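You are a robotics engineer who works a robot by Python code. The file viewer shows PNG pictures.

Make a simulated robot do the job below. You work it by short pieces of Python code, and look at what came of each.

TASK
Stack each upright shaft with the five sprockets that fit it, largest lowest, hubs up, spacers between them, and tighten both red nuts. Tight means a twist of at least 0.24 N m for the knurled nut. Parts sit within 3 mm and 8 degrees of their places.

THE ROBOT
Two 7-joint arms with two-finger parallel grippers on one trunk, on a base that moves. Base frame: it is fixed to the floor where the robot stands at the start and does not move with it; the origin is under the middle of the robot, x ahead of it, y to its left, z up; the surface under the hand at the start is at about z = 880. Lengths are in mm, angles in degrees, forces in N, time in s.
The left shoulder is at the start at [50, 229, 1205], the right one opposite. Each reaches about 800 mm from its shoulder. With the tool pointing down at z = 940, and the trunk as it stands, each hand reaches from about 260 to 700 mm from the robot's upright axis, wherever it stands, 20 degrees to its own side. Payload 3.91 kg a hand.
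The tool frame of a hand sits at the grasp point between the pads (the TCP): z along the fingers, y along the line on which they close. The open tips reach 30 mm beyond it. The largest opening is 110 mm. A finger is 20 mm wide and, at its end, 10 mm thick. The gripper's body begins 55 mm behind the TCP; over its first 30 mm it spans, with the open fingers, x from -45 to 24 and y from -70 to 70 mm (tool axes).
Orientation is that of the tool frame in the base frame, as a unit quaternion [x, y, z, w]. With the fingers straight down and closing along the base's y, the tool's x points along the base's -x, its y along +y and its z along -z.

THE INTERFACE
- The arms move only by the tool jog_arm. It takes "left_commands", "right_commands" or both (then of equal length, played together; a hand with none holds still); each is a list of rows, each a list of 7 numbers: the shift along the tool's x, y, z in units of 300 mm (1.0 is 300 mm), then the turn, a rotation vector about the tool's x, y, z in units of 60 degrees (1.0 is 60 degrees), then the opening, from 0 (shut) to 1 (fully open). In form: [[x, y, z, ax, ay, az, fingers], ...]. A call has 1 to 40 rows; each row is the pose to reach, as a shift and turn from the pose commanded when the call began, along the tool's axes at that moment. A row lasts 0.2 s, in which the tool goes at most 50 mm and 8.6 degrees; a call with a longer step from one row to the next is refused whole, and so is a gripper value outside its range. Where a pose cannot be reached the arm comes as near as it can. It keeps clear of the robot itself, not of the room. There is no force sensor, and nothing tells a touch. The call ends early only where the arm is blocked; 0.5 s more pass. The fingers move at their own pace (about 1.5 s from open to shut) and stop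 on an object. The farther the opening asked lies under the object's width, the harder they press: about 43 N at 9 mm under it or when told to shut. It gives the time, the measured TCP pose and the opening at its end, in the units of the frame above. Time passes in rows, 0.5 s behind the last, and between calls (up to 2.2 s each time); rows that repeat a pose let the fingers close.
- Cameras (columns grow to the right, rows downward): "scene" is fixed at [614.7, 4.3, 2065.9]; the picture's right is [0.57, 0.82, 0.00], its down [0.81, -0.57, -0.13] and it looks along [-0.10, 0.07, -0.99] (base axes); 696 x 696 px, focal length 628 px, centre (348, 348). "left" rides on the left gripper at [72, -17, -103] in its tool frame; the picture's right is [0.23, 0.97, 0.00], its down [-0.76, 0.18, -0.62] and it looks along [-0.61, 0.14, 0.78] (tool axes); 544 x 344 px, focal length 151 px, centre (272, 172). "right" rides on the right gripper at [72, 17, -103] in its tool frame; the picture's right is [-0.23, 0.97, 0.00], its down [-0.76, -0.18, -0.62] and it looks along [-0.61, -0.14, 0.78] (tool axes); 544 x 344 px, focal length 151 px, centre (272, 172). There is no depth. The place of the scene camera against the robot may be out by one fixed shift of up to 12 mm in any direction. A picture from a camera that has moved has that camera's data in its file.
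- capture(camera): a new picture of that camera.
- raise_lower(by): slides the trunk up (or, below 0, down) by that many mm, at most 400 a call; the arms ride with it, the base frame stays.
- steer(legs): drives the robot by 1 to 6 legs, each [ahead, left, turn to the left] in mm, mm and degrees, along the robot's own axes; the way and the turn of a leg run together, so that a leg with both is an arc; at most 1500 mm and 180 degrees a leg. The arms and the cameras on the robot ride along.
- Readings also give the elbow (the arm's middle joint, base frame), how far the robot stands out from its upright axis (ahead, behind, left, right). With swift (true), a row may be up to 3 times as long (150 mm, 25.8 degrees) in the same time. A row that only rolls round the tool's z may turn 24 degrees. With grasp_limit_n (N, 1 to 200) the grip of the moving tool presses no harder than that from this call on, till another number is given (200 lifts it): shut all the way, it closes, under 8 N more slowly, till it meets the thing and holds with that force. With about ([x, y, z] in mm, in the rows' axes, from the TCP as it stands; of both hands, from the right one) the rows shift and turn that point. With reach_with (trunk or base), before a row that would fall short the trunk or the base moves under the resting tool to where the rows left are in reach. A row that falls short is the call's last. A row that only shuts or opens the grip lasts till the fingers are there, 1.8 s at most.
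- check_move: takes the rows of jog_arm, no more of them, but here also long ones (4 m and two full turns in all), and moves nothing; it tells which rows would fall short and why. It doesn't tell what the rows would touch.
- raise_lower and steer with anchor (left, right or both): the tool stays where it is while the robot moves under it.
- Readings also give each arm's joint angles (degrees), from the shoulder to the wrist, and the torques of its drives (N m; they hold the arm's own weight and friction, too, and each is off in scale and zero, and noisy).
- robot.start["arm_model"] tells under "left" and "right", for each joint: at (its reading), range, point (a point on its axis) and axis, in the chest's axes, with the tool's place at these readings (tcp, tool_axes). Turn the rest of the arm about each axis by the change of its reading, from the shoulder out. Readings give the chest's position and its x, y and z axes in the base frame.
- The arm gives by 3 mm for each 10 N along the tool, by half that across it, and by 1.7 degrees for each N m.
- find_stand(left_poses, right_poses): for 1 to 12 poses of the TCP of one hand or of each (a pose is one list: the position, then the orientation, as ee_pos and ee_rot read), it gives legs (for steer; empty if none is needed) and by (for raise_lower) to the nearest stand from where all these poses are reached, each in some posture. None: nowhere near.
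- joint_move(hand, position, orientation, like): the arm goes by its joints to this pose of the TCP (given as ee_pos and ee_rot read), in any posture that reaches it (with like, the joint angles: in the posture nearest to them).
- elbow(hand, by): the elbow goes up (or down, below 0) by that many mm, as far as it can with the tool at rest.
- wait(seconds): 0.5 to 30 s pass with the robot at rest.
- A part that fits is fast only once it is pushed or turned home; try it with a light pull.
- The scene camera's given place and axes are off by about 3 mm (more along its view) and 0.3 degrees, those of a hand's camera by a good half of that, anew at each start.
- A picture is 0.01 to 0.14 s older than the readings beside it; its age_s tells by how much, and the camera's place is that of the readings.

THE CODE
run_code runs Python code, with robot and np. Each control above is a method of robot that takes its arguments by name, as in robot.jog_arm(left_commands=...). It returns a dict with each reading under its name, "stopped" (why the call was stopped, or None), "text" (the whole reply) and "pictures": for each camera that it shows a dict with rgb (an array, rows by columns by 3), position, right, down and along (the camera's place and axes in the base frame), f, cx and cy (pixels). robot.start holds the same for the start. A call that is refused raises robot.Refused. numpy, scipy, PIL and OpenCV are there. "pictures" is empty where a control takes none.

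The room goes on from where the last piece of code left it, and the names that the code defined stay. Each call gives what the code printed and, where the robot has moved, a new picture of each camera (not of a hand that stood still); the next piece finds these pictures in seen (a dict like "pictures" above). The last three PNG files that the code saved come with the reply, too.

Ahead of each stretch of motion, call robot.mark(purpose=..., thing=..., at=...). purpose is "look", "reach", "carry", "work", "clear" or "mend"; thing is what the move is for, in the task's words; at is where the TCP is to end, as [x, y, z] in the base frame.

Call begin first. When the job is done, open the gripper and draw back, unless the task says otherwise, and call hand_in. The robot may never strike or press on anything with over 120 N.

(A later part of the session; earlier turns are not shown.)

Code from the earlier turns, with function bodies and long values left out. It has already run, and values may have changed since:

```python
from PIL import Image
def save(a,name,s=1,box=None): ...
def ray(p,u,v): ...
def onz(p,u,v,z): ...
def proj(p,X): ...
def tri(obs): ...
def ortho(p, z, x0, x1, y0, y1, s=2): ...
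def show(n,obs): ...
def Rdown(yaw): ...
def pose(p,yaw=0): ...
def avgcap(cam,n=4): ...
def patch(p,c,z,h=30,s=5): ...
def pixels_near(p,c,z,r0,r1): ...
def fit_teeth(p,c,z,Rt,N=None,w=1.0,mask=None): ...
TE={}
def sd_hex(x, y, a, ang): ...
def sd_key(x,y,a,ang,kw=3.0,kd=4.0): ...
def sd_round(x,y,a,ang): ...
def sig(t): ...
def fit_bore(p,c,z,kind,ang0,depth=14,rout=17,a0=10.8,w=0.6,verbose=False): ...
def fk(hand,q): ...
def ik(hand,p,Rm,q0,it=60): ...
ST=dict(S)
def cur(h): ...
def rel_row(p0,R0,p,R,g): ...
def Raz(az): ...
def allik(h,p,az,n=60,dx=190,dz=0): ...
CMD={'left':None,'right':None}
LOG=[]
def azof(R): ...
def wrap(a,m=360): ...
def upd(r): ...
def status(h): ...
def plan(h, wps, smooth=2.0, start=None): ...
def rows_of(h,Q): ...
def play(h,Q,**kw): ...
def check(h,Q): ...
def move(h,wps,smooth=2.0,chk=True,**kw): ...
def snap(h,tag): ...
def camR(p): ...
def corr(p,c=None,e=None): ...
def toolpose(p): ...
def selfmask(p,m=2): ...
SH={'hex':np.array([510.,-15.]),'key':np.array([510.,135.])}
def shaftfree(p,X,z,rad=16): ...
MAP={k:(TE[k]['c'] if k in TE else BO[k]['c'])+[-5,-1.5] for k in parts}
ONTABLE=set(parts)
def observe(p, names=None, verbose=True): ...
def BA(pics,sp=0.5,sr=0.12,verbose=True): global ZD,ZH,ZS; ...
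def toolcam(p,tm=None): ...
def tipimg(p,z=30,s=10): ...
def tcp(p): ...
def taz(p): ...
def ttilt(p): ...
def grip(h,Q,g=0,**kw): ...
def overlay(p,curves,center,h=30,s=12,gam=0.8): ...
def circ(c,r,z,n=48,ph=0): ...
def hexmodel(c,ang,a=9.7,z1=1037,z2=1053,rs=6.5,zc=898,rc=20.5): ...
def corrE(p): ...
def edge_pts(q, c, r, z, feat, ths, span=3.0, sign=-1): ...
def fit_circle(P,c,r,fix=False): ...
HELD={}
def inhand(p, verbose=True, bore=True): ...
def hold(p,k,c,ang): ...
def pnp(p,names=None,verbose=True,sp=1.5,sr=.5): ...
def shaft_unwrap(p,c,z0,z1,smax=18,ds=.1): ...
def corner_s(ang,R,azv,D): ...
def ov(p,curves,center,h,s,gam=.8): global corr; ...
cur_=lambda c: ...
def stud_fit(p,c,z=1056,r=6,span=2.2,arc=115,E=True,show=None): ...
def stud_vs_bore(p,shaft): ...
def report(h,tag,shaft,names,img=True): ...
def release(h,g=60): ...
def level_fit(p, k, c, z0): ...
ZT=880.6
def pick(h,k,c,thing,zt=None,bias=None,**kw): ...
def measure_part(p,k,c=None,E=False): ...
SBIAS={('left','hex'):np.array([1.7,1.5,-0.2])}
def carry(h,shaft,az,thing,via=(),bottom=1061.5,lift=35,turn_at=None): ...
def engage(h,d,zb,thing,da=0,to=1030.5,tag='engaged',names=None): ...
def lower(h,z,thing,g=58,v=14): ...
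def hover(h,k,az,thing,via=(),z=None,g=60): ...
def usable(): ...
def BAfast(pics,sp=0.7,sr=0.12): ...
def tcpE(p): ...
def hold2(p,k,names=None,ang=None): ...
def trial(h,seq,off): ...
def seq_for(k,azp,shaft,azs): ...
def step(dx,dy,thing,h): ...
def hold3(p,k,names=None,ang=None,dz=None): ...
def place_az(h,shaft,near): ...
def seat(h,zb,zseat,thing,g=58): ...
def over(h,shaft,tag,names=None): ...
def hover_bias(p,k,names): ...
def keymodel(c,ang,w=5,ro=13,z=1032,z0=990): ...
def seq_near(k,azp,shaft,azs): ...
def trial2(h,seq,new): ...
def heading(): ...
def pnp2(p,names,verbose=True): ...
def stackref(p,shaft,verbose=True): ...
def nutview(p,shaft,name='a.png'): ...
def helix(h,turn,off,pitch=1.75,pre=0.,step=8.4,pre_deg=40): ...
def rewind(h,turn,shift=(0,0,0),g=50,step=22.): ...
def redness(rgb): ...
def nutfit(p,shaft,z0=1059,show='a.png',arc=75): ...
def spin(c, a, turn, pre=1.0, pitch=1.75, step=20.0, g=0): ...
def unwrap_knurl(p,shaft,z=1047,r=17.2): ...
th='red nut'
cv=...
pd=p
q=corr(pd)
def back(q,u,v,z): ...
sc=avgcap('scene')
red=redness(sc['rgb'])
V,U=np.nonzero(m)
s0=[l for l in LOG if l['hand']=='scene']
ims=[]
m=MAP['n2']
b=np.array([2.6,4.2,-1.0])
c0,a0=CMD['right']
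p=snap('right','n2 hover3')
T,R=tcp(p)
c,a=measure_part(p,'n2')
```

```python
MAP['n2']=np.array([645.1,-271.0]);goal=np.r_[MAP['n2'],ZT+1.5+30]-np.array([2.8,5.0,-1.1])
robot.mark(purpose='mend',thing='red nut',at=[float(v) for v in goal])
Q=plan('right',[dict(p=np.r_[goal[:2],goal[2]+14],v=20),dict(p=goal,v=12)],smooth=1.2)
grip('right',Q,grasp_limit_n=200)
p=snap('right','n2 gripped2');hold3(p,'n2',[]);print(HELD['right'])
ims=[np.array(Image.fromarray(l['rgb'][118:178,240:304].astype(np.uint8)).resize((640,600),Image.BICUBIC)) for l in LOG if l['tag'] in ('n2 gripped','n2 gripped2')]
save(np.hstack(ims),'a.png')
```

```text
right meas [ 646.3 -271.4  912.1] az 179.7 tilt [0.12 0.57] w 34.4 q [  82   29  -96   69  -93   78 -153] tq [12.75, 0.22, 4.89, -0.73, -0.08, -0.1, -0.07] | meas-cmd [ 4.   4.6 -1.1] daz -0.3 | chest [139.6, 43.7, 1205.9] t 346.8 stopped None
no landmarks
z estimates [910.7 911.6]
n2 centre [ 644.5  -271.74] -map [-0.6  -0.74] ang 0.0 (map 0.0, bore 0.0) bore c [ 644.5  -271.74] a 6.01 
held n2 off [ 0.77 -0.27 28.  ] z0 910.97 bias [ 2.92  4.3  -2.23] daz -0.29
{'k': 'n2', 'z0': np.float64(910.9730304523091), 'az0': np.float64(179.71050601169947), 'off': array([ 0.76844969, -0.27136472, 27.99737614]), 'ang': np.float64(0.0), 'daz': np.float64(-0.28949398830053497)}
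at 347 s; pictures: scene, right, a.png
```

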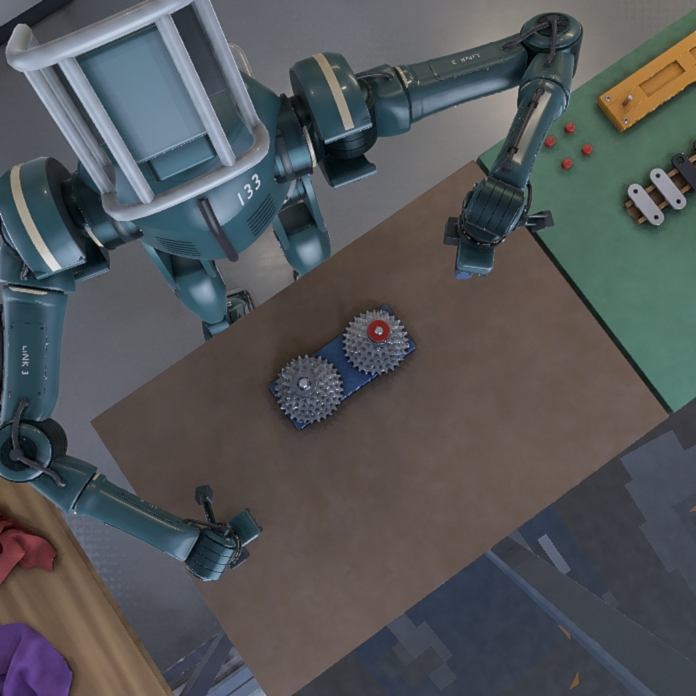

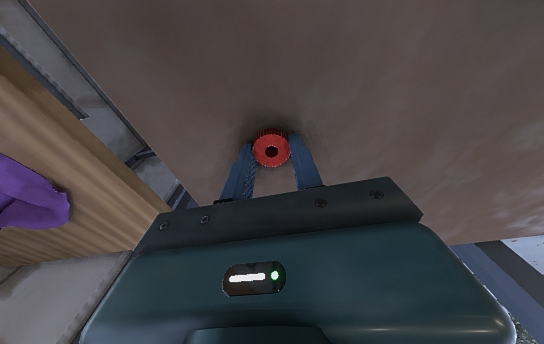

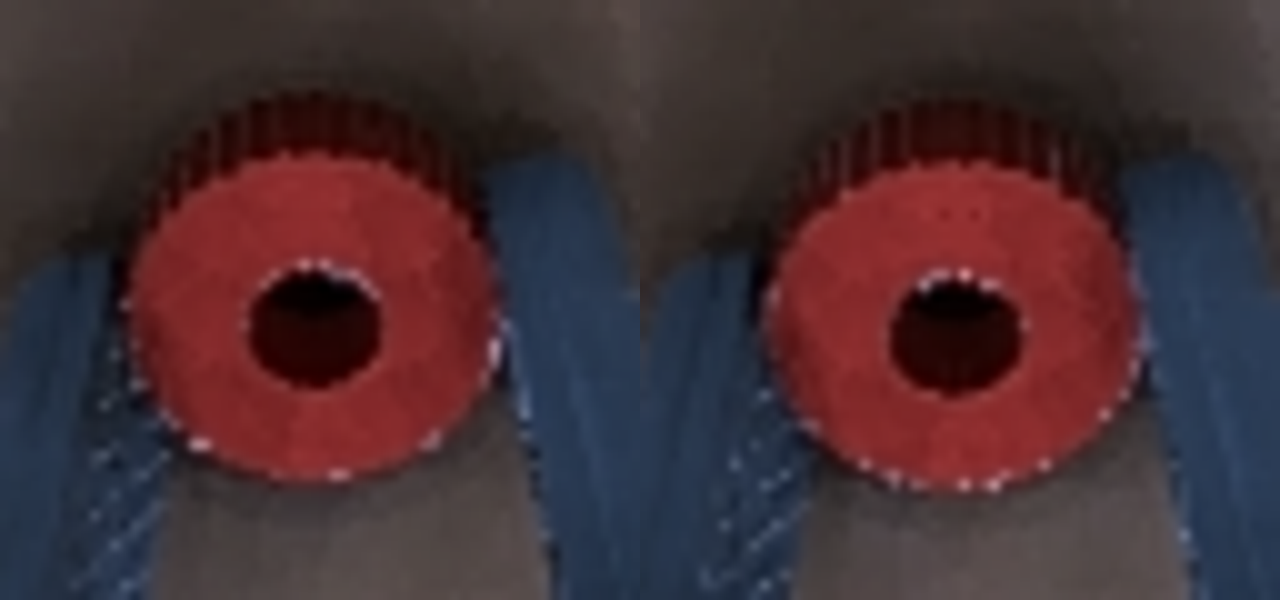

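```python
HELD['right']['z0']=911.7;HELD['right']['off'][:2]=[0.45,-0.25]
c0,a0=CMD['right']
robot.mark(purpose='mend',thing='red nut',at=[float(c0[0]),float(c0[1]),float(c0[2]+40)])
move('right',[dict(z=c0[2]+40,v=14)],smooth=1.5)
p=snap('right','n2 lifted')
ims=[np.array(Image.fromarray(l['rgb'][118:178,240:304].astype(np.uint8)).resize((640,600),Image.BICUBIC)) for l in LOG if l['tag'] in ('n2 lifted','n2 gripped2')]
save(np.hstack(ims),'a.png')
```

```text
right meas [ 643.6 -271.5  954.4] az 179.7 tilt [0.   0.57] w 34.4 q [  86   31  -94   71  -91   82 -152] tq [13.09, 0.95, 5.53, -0.52, -0.11, -0.17, 0.02] | meas-cmd [1.3 4.5 1.2] daz -0.3 | chest [139.7, 43.7, 1205.9] t 348.2 stopped None
at 348 s; pictures: scene, right, a.png
```

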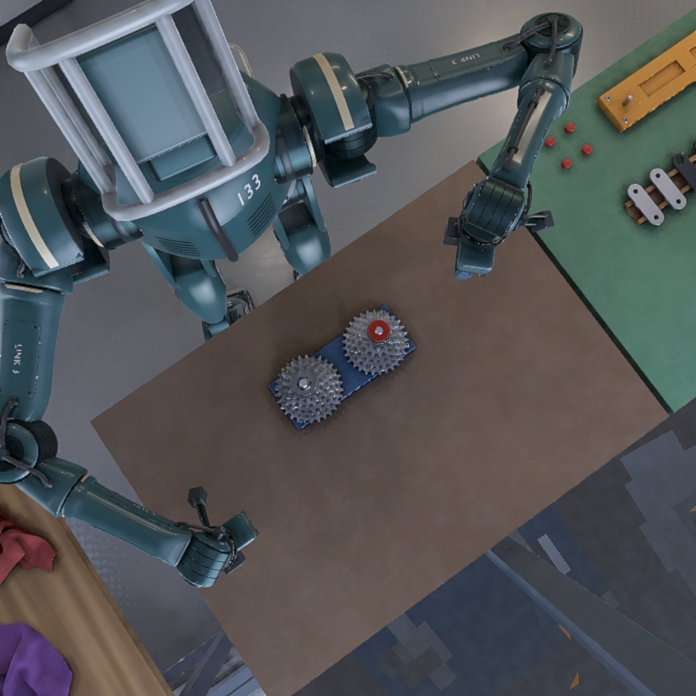

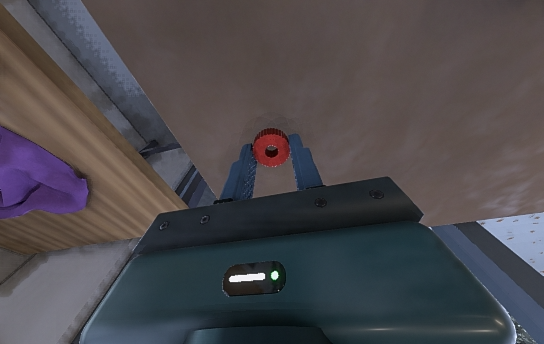

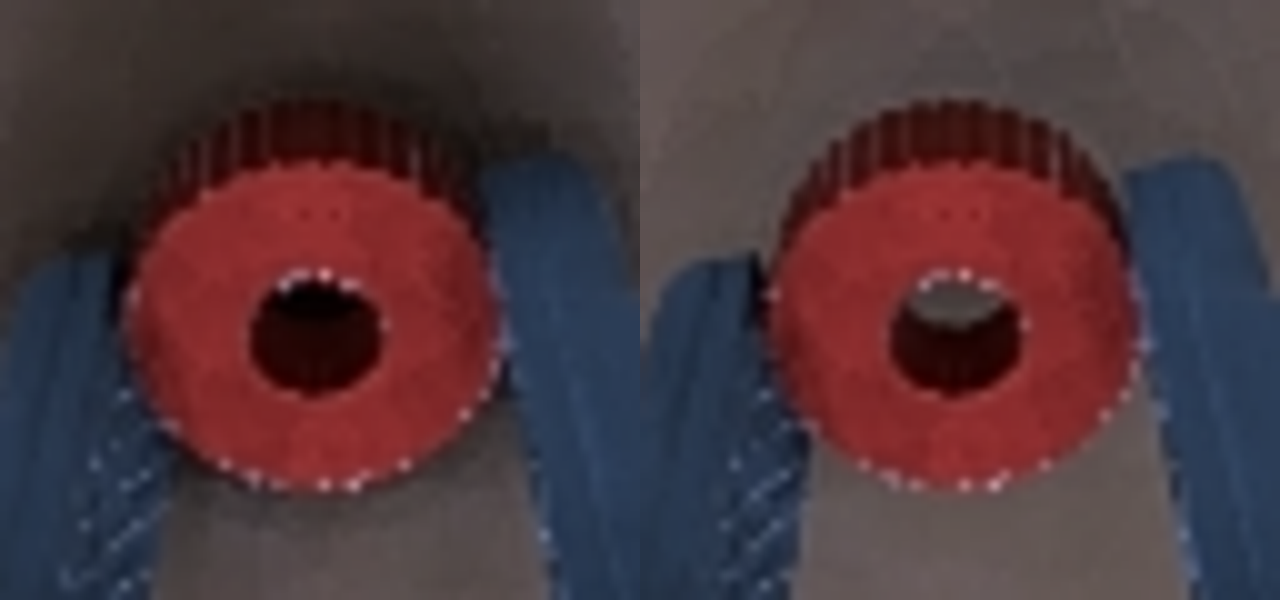

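```python
H=HELD['right'];az=234;b=np.array([4.4,4.9,0.4]);drop=H['z0']-ZT
xy=SH['hex']-b[:2]-Raz(az).apply(H['off'])[:2];zo=1062.5+drop-b[2]
c0,a0=CMD['right'];v1=np.array([585,-165,1075.]);d=xy-v1[:2];pre=np.r_[xy-d/np.linalg.norm(d)*24,zo+10]
robot.mark(purpose='carry',thing='red nut',at=[float(xy[0]),float(xy[1]),float(zo)])
move('right',[dict(p=v1,az=203,v=32),dict(p=pre,az=229,v=32),dict(p=np.r_[xy,zo+6],az=az,v=15),dict(p=np.r_[xy,zo],v=8)])
p,d,zb=over('right','hex','n2 over2',names=[])
stackref(p,'hex');stackref(p,'key')
cv=[(circ(SH['hex'],19.8,1040.7),(0,255,0)),(circ(SH['hex'],TE['H5']['R']+2,1028.3),(255,255,0)),(circ(SH['hex'],5,1057.6),(255,0,0))]
save(ov(p,cv,np.r_[SH['hex'],1045],40,12,.8),'a.png')
print(ST.get("right joints allow a turn about the tool's z of"))
```

```text
right meas [ 508.9  -15.6 1095.5] az -126.5 tilt [-0.05  0.36] w 0.1 q [  99   12  -85  101  -80   94 -157] tq [10.47, 1.67, 5.51, -1.29, -0.22, -0.25, 0.08] | meas-cmd [2.5 5.2 2.3] daz -0.5 | chest [139.7, 43.7, 1206.2] t 351.4 stopped None
no landmarks
TCP [ 510.59  -15.96 1094.84] az -126.32 tilt [-0.07  0.41] {'pred': [510.49, -16.27], 'pang': 53.97, 'bore': [537.14, -43.98], 'bang': 53.97, 'a': 8.37, 'bottom': 1063.82}
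bias [4.23 4.83 1.64] err [ 0.21 -0.13] err by bore [-26.44  27.58] bottom 1063.8 cmd [ 506.36  -20.79 1093.2 ] 234.0
H1 [ 1.2  -2.01] R 59.73 (60.28) ph 6.0
H2 [ 0.55 -1.58] R 50.86 (52.32) ph 12.3
H3 [ 0.78 -1.43] R 44.01 (44.31) ph 14.2
H4 [0.9  0.04] R 37.62 (36.14) ph 11.7
H5 [ 0.7  -1.16] R 27.85 (28.32) ph 4.8
K1 [ 0.93 -2.46] R 58.02 (58.37) ph 9.8
K2 [ 0.69 -1.85] R 49.69 (50.18) ph 11.2
K3 [-0.98 -3.4 ] R 42.21 (42.15) ph 14.5
K4 [ 3.99 -2.49] R 30.54 (34.32) ph 10.5
K5 fail
[360.0, -10.0]
at 351 s; pictures: scene, right, a.png
```

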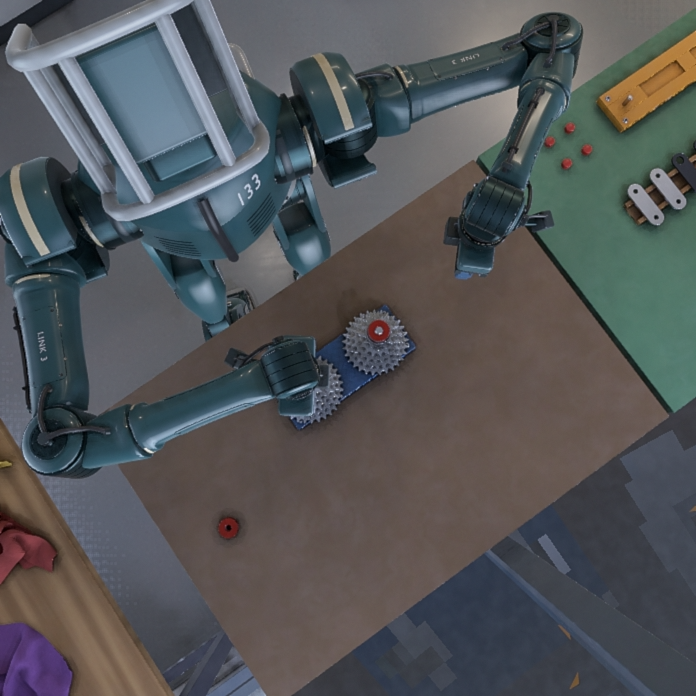

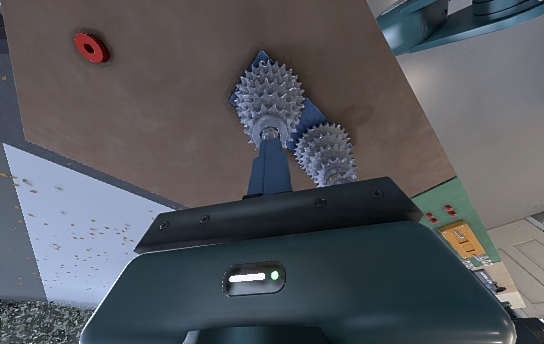

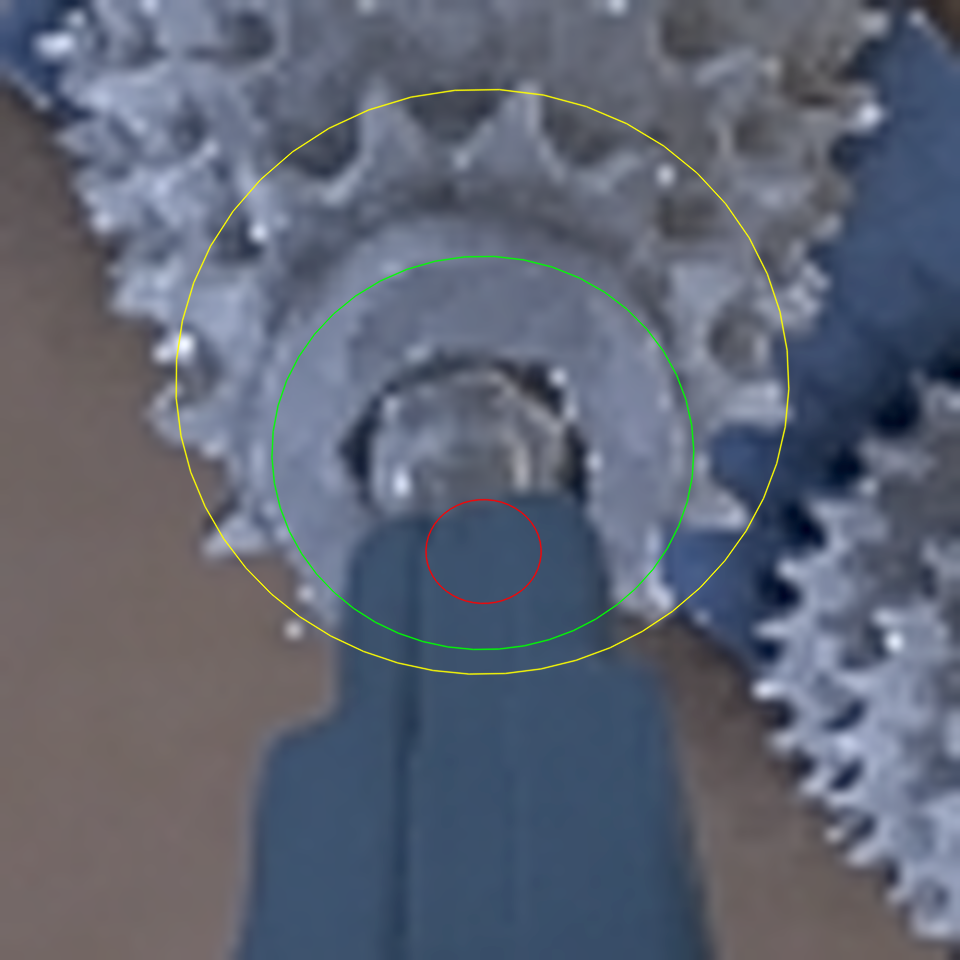

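```python
pd2=p
print(ST.get('text'))
sv=CMD['right'];CMD['right']=(c0,a0)
Q=plan('right',[dict(p=v1,az=203,v=32),dict(p=pre,az=229,v=32),dict(p=np.r_[xy,zo+6],az=az,v=15),dict(p=np.r_[xy,zo],v=8)])
np.set_printoptions(suppress=True,linewidth=150)
print(np.round(Q,2));print(np.array(rows_of('right',Q)))
CMD['right']=sv
q=corr(pd2);red=redness(q['rgb']);m=np.zeros(red.shape,bool);m[25:75,65:120]=True;m&=red>45
V,U=np.nonzero(m);c=back(q,U.mean()+.5,V.mean()+.5,888)[:2];c,a=measure_part(pd2,'n2',c=c)
sc=avgcap('scene');red=redness(sc['rgb']);m=np.zeros(red.shape,bool);m[505:555,205:255]=True;m&=red>55;V,U=np.nonzero(m);print('scene',back(sc,U.mean()+.5,V.mean()+.5,892))
```

```text
clock: 351.4
left_ee_pos: [491.9, 310.5, 1115.6]
left_ee_rot: [0.917, 0.399, 0.001, 0.001]
left_gripper_width: 57.6
left_joint angles: [107.2, 89.6, -83.9, 134.4, 106.8, -106.2, -72.4]
left_joint torques: [5.03, -3.05, 3.59, -1.14, -0.04, -0.02, -0.06]
left_elbow: [332.6, 551.5, 1217.2]
right_ee_pos: [508.9, -15.6, 1095.5]
right_ee_rot: [-0.45, 0.893, 0.003, 0.001]
right_gripper_width: 0.1
right_joint angles: [99.2, 11.5, -85.2, 100.7, -79.8, 94.4, -157.1]
right_joint torques: [10.47, 1.67, 5.51, -1.29, -0.22, -0.25, 0.08]
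right_elbow: [418.8, -303.5, 1255.9]
right joints allow a turn about the tool's z of: [360.0, -10.0]
trunk travel left (down, up): [-425.0, 78.0]
robot x, y, heading: [135.8, 40.7, -13.5]
stands out: [434.0, 295.0, 601.0, 320.0]
chest position: [139.7, 43.7, 1206.2]
chest axes: [[0.9725, -0.233, -0.0001], [0.233, 0.9725, 0.0], [0.0001, 0.0, 1.0]]
[[ 639.78 -271.12  958.55  181.01    0.  ]
 [ 632.73 -257.46  973.54  183.84    0.  ]
 [ 622.76 -238.15  994.73  187.84    0.  ]
 [ 612.75 -218.75 1016.02  191.86    0.  ]
 [ 602.73 -199.35 1037.31  195.88    0.  ]
 [ 592.61 -179.78 1058.22  199.94    0.  ]
 [ 580.97 -157.79 1073.75  204.53    0.  ]
 [ 567.4  -132.72 1082.39  209.81    0.  ]
 [ 553.09 -106.47 1088.4   215.36    0.  ]
 [ 538.77  -80.23 1094.41  220.9     0.  ]
 [ 525.16  -55.27 1099.65  226.2     0.  ]
 [ 514.76  -36.19 1101.34  230.39    0.  ]
 [ 508.82  -25.29 1098.57  232.93    0.  ]
 [ 506.47  -20.98 1095.03  233.95    0.  ]
 [ 506.36  -20.79 1093.2   234.      0.  ]]
[[ 0.008391    0.01625482 -0.01783637  0.          0.         -0.01684058  0.        ]
 [ 0.03189582  0.06178771 -0.06779949  0.          0.         -0.06401429  0.        ]
 [ 0.06512449  0.1261574  -0.13843217  0.          0.         -0.13070361  0.        ]
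 [ 0.09850998  0.19083085 -0.20939817  0.          0.         -0.19770763  0.        ]
 [ 0.13189546  0.2555043  -0.28036417  0.          0.         -0.26471166  0.        ]
 [ 0.16563708  0.32074511 -0.35006409  0.          0.         -0.33234628  0.        ]
 [ 0.20442519  0.39402554 -0.40182358  0.          0.         -0.40891656  0.        ]
 [ 0.2496674   0.47758809 -0.43063847  0.          0.         -0.49691494  0.        ]
 [ 0.2973787   0.56508415 -0.45067572  0.          0.         -0.58928523  0.        ]
 [ 0.34508999  0.6525802  -0.47071297  0.          0.         -0.68165552  0.        ]
 [ 0.39045782  0.73577868 -0.48815935  0.          0.         -0.76999042  0.        ]
 [ 0.42513337  0.79936895 -0.49378465  0.          0.         -0.83991342  0.        ]
 [ 0.44494947  0.83570899 -0.48455822  0.          0.         -0.88220963  0.        ]
 [ 0.45277841  0.85006621 -0.47278255  0.          0.         -0.89924405  0.        ]
 [ 0.45312584  0.85070335 -0.46666667  0.          0.         -0.9         0.        ]]
n2 centre [ 636.12 -283.15] -map [ -8.98 -12.15] ang 0.0 (map 0.0, bore 0.0) bore c [ 636.12 -283.15] a 6.06 
scene [ 638.61077674 -278.52328461  892.        ]
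at 351 s; pictures: none, as the robot has not moved
```

```python
MAP['n2']=np.array([635.6,-281.9]);ONTABLE.add('n2');m=MAP['n2'];b=np.array([2.8,4.8,-1.0])
robot.mark(purpose='mend',thing='red nut',at=[float(m[0]),float(m[1]),945.])
c0,a0=CMD['right']
move('right',[dict(p=c0+[12,-22,10],g=8,az=229),dict(p=(568,-140,1070),az=195,g=45),dict(p=(m[0]-b[0],m[1]-b[1],973),az=152,g=60),dict(z=945,v=22)],grasp_limit_n=200)
p=snap('right','n2 hover4');T,R=tcp(p);c,a=measure_part(p,'n2');print(np.round(T,2),np.round(T-CMD['right'][0],2),p['ee'][0],'rel',np.round(c-T[:2],2))
p['E']=np.zeros(6)
save(ov(p,[(circ(c,17.8,892.6),(0,255,255)),(circ(c,17.8,880.6),(255,255,0))],np.r_[c,888],28,16,.7),'a.png')
save(p['rgb'],'b.png',7,(190,105,355,215))
```

```text
right meas [ 635.1 -284.7  944.2] az 151.6 tilt [0.33 0.39] w 59.8 q [  86   33  -96   74  -91   80 -124] tq [12.64, 0.28, 5.53, -0.7, -0.19, -0.15, -0.03] | meas-cmd [ 2.3  2.  -0.8] daz -0.4 | chest [140.7, 43.0, 1202.8] t 354.8 stopped None
n2 centre [ 635.33 -282.3 ] -map [-0.27 -0.4 ] ang 0.0 (map 0.0, bore 0.0) bore c [ 635.33 -282.3 ] a 6.06 
[ 635.11 -282.33  944.28] [ 2.31  4.37 -0.72] [ 635.1 -284.7  944.2] rel [0.22 0.03]
at 355 s; pictures: scene, right, a.png, b.png
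```

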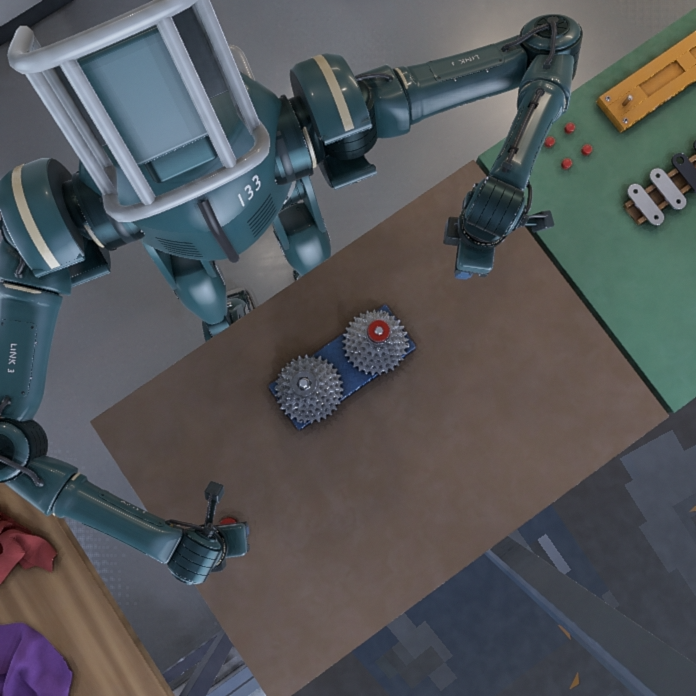

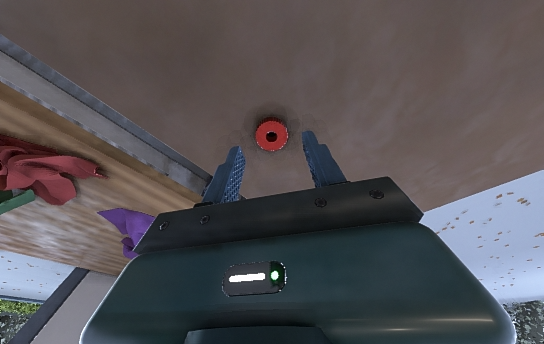

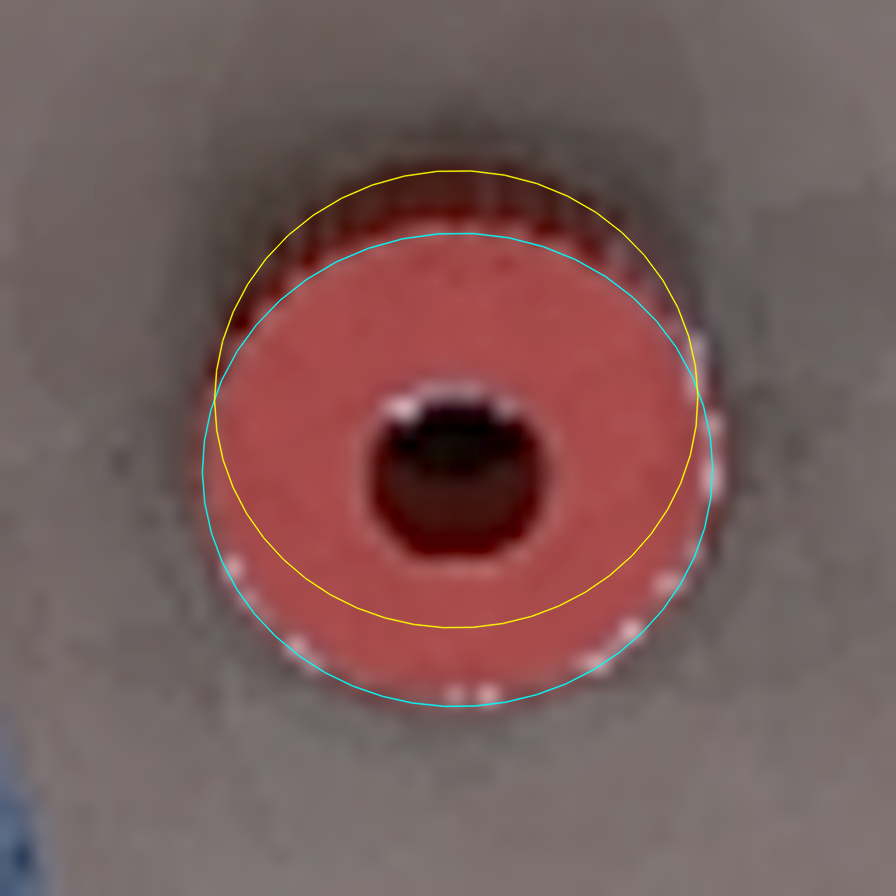

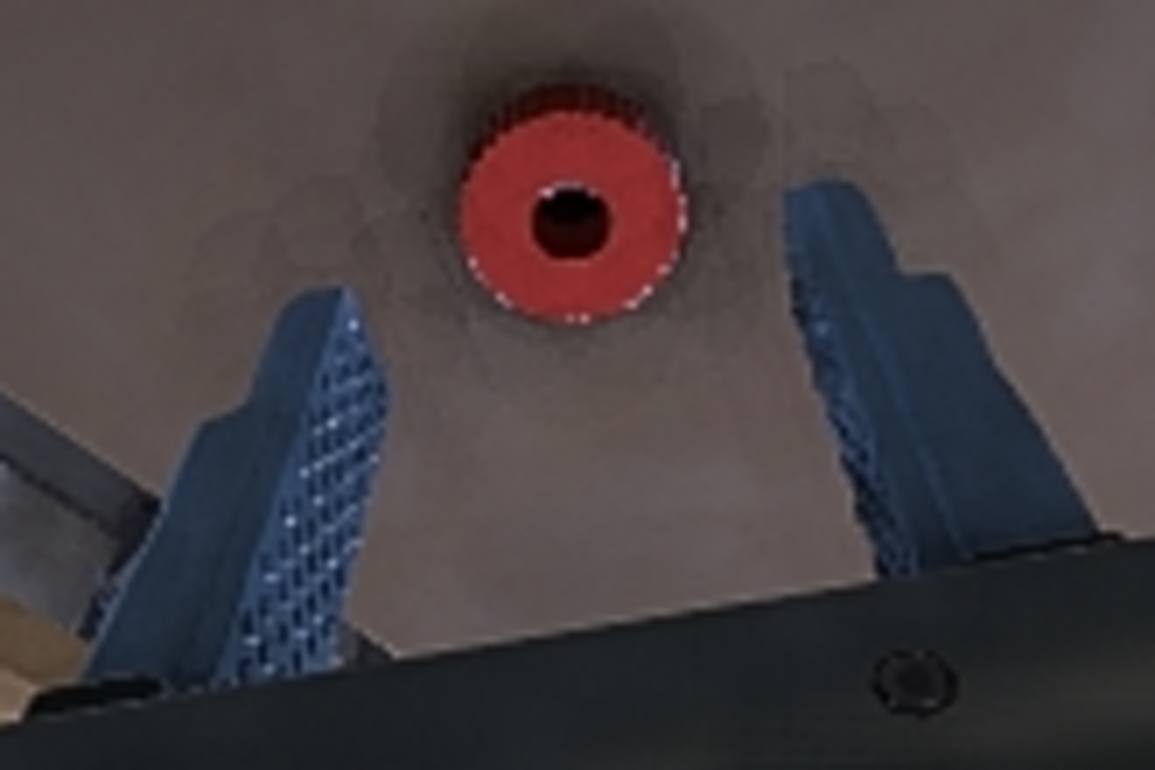

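```python
MAP['n2']=np.array([635.3,-282.3]);goal=np.r_[MAP['n2'],ZT+1.4+30]-np.array([2.6,4.4,-1.0])
robot.mark(purpose='mend',thing='red nut',at=[float(v) for v in goal])
Q=plan('right',[dict(p=np.r_[goal[:2],goal[2]+14],v=20),dict(p=goal,v=12)],smooth=1.2)
grip('right',Q,grasp_limit_n=200)
p=snap('right','n2 gripped3');hold3(p,'n2',[]);print(HELD['right'])
w=float(ST['right_gripper_width'])
if 33<w<37:
    c0,a0=CMD['right'];g1=np.array([592.,-165.,c0[2]+22])
    robot.mark(purpose='mend',thing='red nut',at=[float(v) for v in g1])
    move('right',[dict(z=c0[2]+18,v=10),dict(p=g1,az=176,v=18)],smooth=2)
    p=snap('right','n2 low')
    ims=[np.array(Image.fromarray(l['rgb'][118:178,240:304].astype(np.uint8)).resize((640,600),Image.BICUBIC)) for l in LOG if l['tag'] in ('n2 low','n2 gripped3')]
    save(np.hstack(ims),'a.png')
```

```text
right meas [ 633.7 -283.1  913.9] az 151.6 tilt [0.33 0.39] w 34.0 q [  83   32  -97   72  -92   77 -125] tq [12.99, 0.57, 5.36, -0.7, -0.14, -0.16, -0.04] | meas-cmd [1.  3.6 0.9] daz -0.4 | chest [140.6, 43.0, 1202.8] t 356.7 stopped None
no landmarks
z estimates [911.9 913.4]
n2 centre [ 635.58 -282.09] -map [0.28 0.21] ang 0.0 (map 0.0, bore 0.0) bore c [ 635.58 -282.09] a 6.15 
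held n2 off [-0.34 -0.38 28.  ] z0 912.40 bias [ 2.56  4.9  -0.6 ] daz -0.40
{'k': 'n2', 'z0': np.float64(912.3965278884934), 'az0': np.float64(151.59618808734706), 'off': array([-0.34445453, -0.37969202, 27.99863009]), 'ang': np.float64(0.0), 'daz': np.float64(-0.4038119126529409)}
right meas [ 593.7 -160.8  933.5] az 175.5 tilt [0.13 0.45] w 34.0 q [  86   26  -98   88  -94   79 -126] tq [11.79, 0.17, 6.16, -0.18, -0.09, -0.2, 0.05] | meas-cmd [ 1.7  4.2 -1.5] daz -0.5 | chest [141.4, 43.1, 1203.1] t 359.3 stopped None
at 359 s; pictures: scene, right, a.png
```

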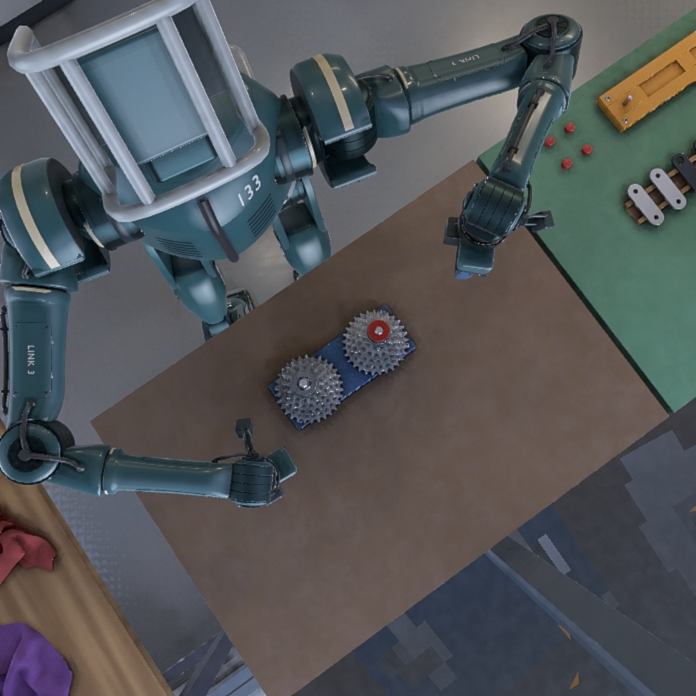

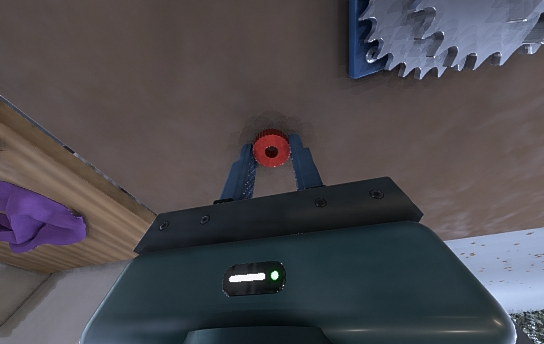

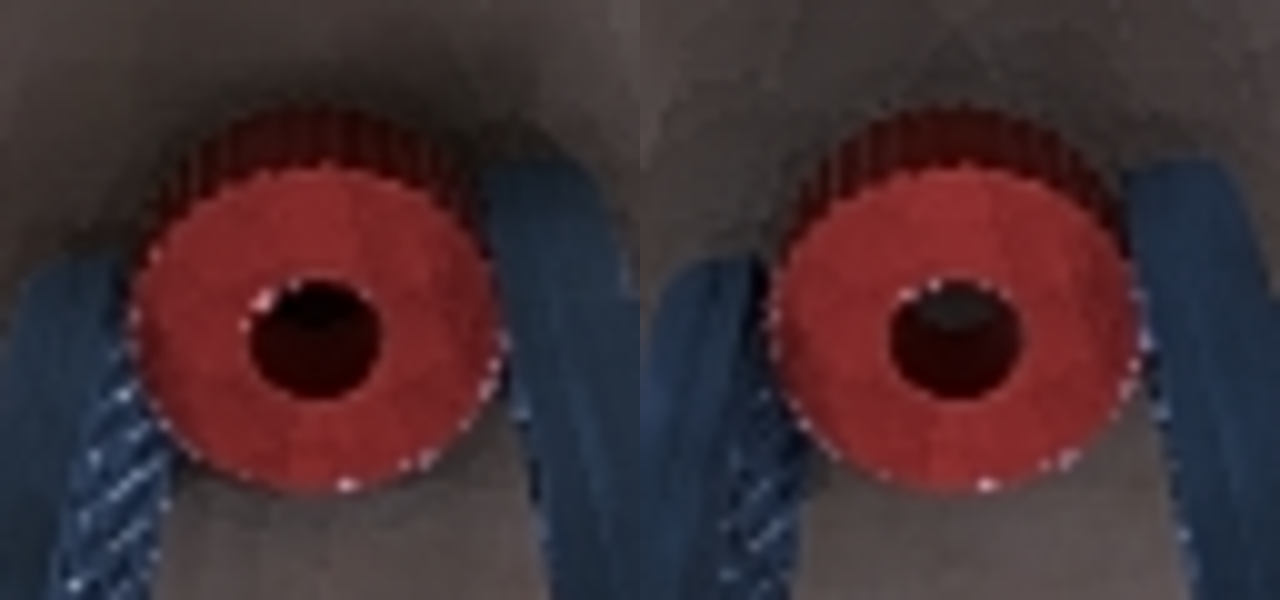

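```python
H=HELD['right'];H['z0']=912.2;H['off'][:2]=[-0.2,-0.3]
az=205;b=np.array([3.9,5.4,1.0]);drop=H['z0']-ZT
xy=SH['hex']-b[:2]-Raz(az).apply(H['off'])[:2];zo=1062.5+drop-b[2]
v1=np.array([578,-140,1050.])
robot.mark(purpose='carry',thing='red nut',at=[float(xy[0]),float(xy[1]),float(zo)])
move('right',[dict(p=v1,az=184,v=22)],smooth=2)
if 33<float(ST['right_gripper_width'])<37:
    v2=np.array([556,-102,zo+6]);d=xy-v2[:2];pre=np.r_[xy-d/np.linalg.norm(d)*22,zo+10]
    move('right',[dict(p=v2,az=191,v=24),dict(p=pre,az=201,v=24),dict(p=np.r_[xy,zo+6],az=az,v=15),dict(p=np.r_[xy,zo],v=8)])
    p,d,zb=over('right','hex','n2 over3',names=[])
    stackref(p,'hex');stackref(p,'key')
    cv=[(circ(SH['hex'],19.8,1040.7),(0,255,0)),(circ(SH['hex'],TE['H5']['R']+2,1028.3),(255,255,0)),(circ(SH['hex'],5,1057.6),(255,0,0))]
    save(ov(p,cv,np.r_[SH['hex'],1045],40,12,.8),'a.png')
    print(ST.get("right joints allow a turn about the tool's z of"))
```

```text
right meas [ 580.6 -135.3 1052.3] az -176.1 tilt [0.1  0.35] w 34.0 q [  96   25  -91   93  -84   91 -130] tq [12.48, -0.35, 5.79, -1.67, -0.02, -0.1, -0.02] | meas-cmd [2.6 4.7 2.3] daz -0.1 | chest [141.3, 43.1, 1203.1] t 361.3 stopped None
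right meas [ 508.2  -17.  1095.4] az -155.4 tilt [0.04 0.36] w 34.0 q [ 101   12  -87  101  -79   93 -128] tq [10.55, 1.31, 5.8, -1.96, -0.2, -0.1, -0.07] | meas-cmd [1.7 4.6 2.3] daz -0.4 | chest [139.3, 42.5, 1205.5] t 364.0 stopped None
no landmarks
TCP [ 509.14  -15.86 1095.15] az -155.30 tilt [0.09 0.26] {'pred': [509.49, -15.92], 'pang': 53.1, 'bore': [509.34, -16.01], 'bang': 53.1, 'a': 6.05, 'bottom': 1063.64}
bias [2.65 5.75 2.05] err [ 1.21 -0.48] err by bore [ 1.36 -0.39] bottom 1063.6 cmd [ 506.49  -21.61 1093.1 ] 205.0
H1 [-0.07 -1.07] R 59.90 (60.28) ph 6.2
H2 [ 64.71 -19.11] R 61.42 (52.32) ph 7.2
H3 [25.01 -6.6 ] R 42.28 (44.31) ph 13.0
H4 [ 9.62 -7.94] R 37.39 (36.14) ph 9.6
H5 [  4.74 -17.  ] R 31.60 (28.32) ph 18.9
K1 [-1.04 -1.66] R 58.02 (58.37) ph 10.3
K2 [ 0.42 -2.38] R 50.49 (50.18) ph 9.7
K3 [-1.57 -2.27] R 41.95 (42.15) ph 13.3
K4 [-0.71 -1.25] R 33.92 (34.32) ph 15.7
K5 [2.99 0.02] R 24.60 (26.44) ph 26.6
[350.0, -40.0]
at 364 s; pictures: scene, right, a.png
```

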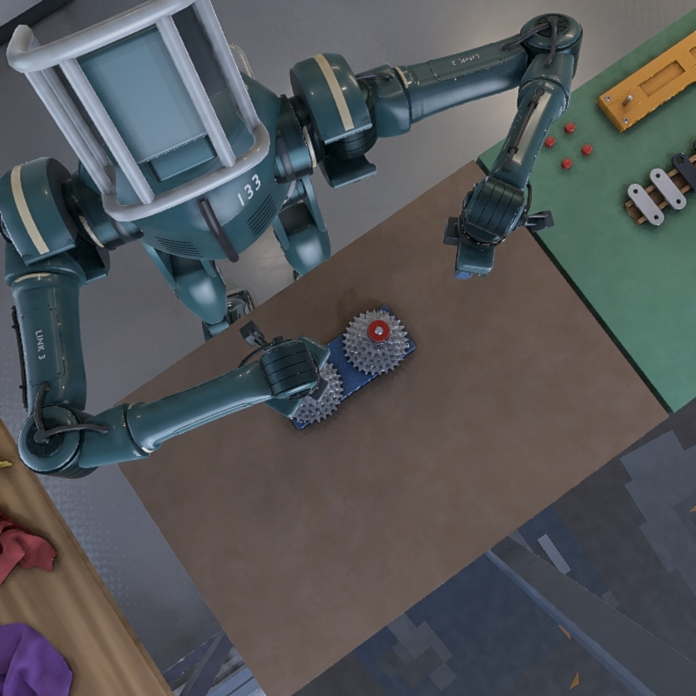

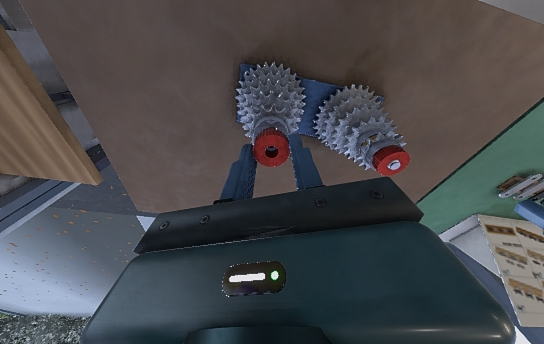

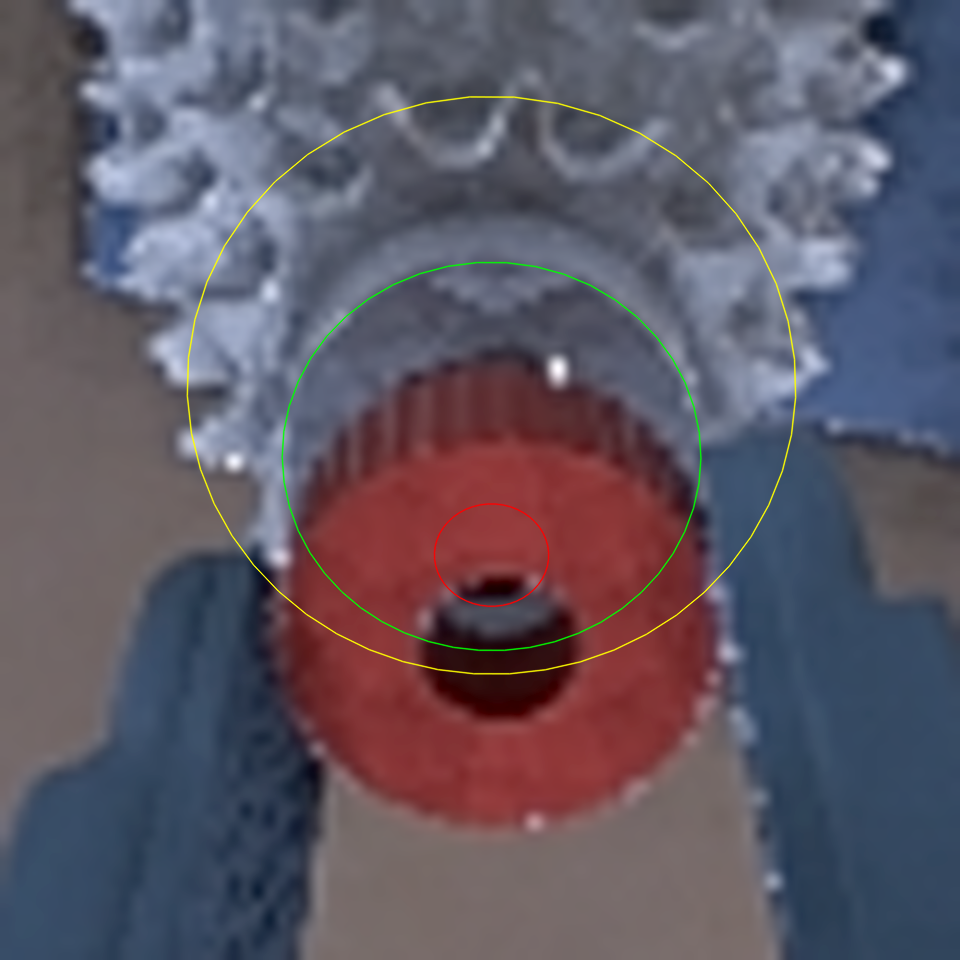

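```python
c0,a0=CMD['right'];g=c0+[0.6,-0.8,-9]
robot.mark(purpose='carry',thing='red nut',at=[float(v) for v in g])
move('right',[dict(p=c0+[0.6,-0.8,-3],n=1),dict(p=g,v=2.5)],smooth=1)
p=snap('right','n2 on stud');p['E']=np.zeros(6);o=inhand(p);nutview(p,'hex')
c,a=CMD['right']
print(robot.check_move(right_commands=rows_of('right',np.array([np.r_[c-[0,0,8],a-x,0] for x in range(20,301,20)])))['text'])
```

```text
right meas [ 510.8  -19.2 1088.7] az -155.4 tilt [0.15 0.38] w 34.0 q [ 100   12  -87  101  -80   92 -128] tq [8.68, 1.47, 3.01, -0.56, 0.1, 0.22, 0.02] | meas-cmd [3.7 3.2 4.6] daz -0.4 | chest [139.1, 42.8, 1205.6] t 365.2 stopped None
TCP [ 510.98  -18.54 1088.51] az -155.45 tilt [0.37 0.65] {'pred': [511.47, -18.42], 'pang': 52.95, 'bore': [511.45, -18.44], 'bang': 52.95, 'a': 6.07, 'bottom': 1057.0}
every row is in reach
at 365 s; pictures: scene, right, a.png
```

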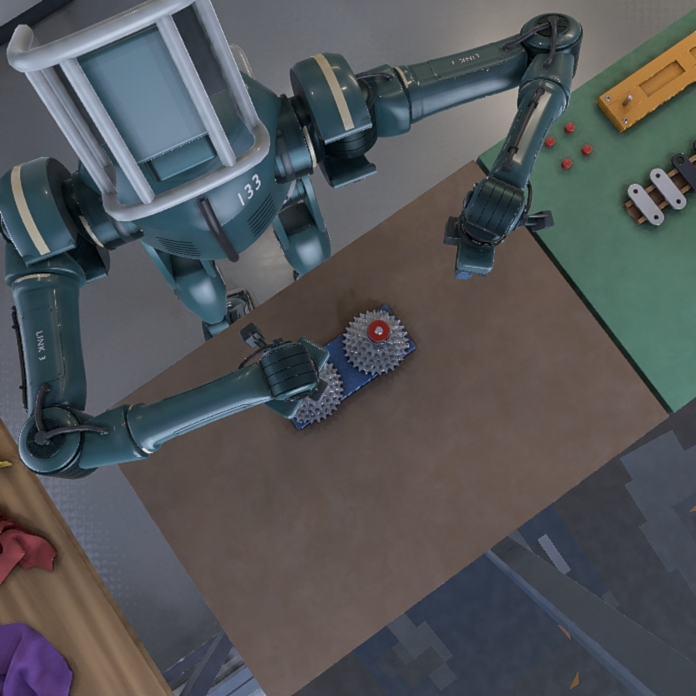

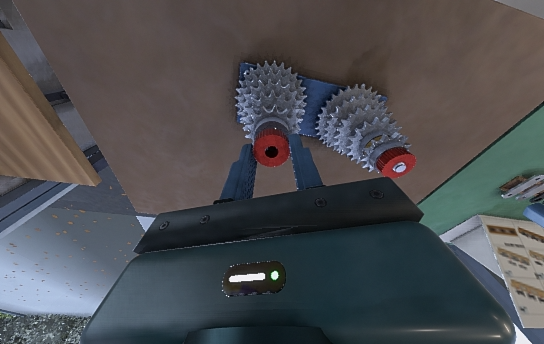

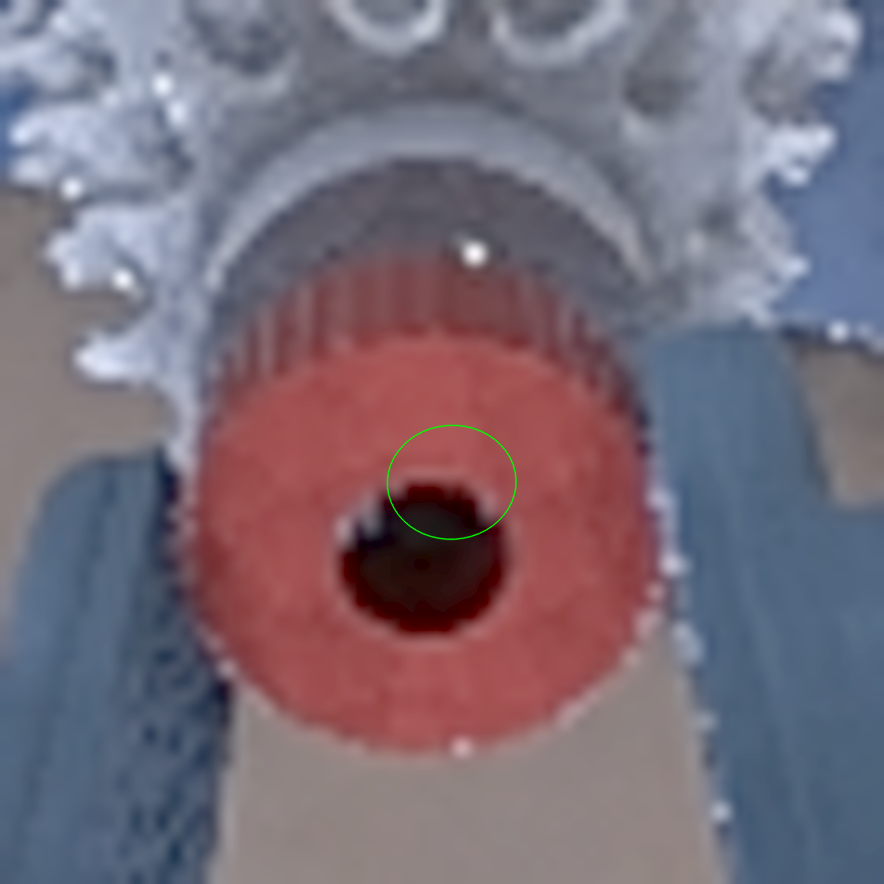

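```python
stackref(p,'hex');stackref(p,'key')
q=corr(p);print('right',np.round(q['right'],2))
im=patch(q,o['bore'],1057.6,12,36);save((255*(im/255.)**.45).astype(np.uint8),'a.png')
pp=LOG[-2];im=patch(corr(pp),SH['hex'],1057.6,12,36);save((255*(im/255.)**.45).astype(np.uint8),'b.png')
# hub edge and the other stud as references
g_=q['rgb'].astype(float).mean(2)
for pp in (LOG[-2],p):
    q=corr(pp);g_=q['rgb'].astype(float).mean(2);c=np.array(SH['hex'],float)
    azc=np.degrees(np.arctan2(q['position'][1]-c[1],q['position'][0]-c[0]))
    for it in range(3):
        P=edge_pts(q,c,19.3,1040.7,g_,azc+np.arange(-60,61,3),span=2.5,sign=1);x,e=fit_circle(P,c,19.3,fix=True);c=x[:2]
    print('hub',np.round(c-SH['hex'],2),round(e,2))
    c=np.array(SH['key'],float)
    for it in range(3):
        P=edge_pts(q,c,5.1,1057.6,q['rgb'][...,1].astype(float),90+np.arange(-100,101,6),span=2.5);x,e=fit_circle(P,c,5.1,fix=True);c=x[:2]
    print('key stud',np.round(c-SH['key'],2),round(e,2))
```

```text
H1 [ 1.01 -1.89] R 60.12 (60.28) ph 5.9
H2 [ 31.14 -11.2 ] R 55.40 (52.32) ph 8.3
H3 [ 80.14 -34.01] R 94.27 (44.31) ph 15.1
H4 [ 13.45 -11.38] R 41.91 (36.14) ph 13.5
H5 [ -1.84 -11.78] R 21.80 (28.32) ph 18.6
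K1 [ 0.21 -1.75] R 58.23 (58.37) ph 10.6
K2 [ 1.02 -2.28] R 49.83 (50.18) ph 11.1
K3 [-0.28 -2.49] R 41.69 (42.15) ph 13.7
K4 [ 0.16 -2.24] R 34.36 (34.32) ph 16.5
K5 [-2.64  3.84] R 26.19 (26.44) ph 9.9
right [-0.2   0.98  0.01]
hub [-0.49 -0.19] 0.65
key stud [-0.61 -1.14] 0.52
hub [ 0.34 -1.6 ] 0.12
key stud [ 0.66 -1.33] 0.43
at 365 s; pictures: a.png, b.png
```

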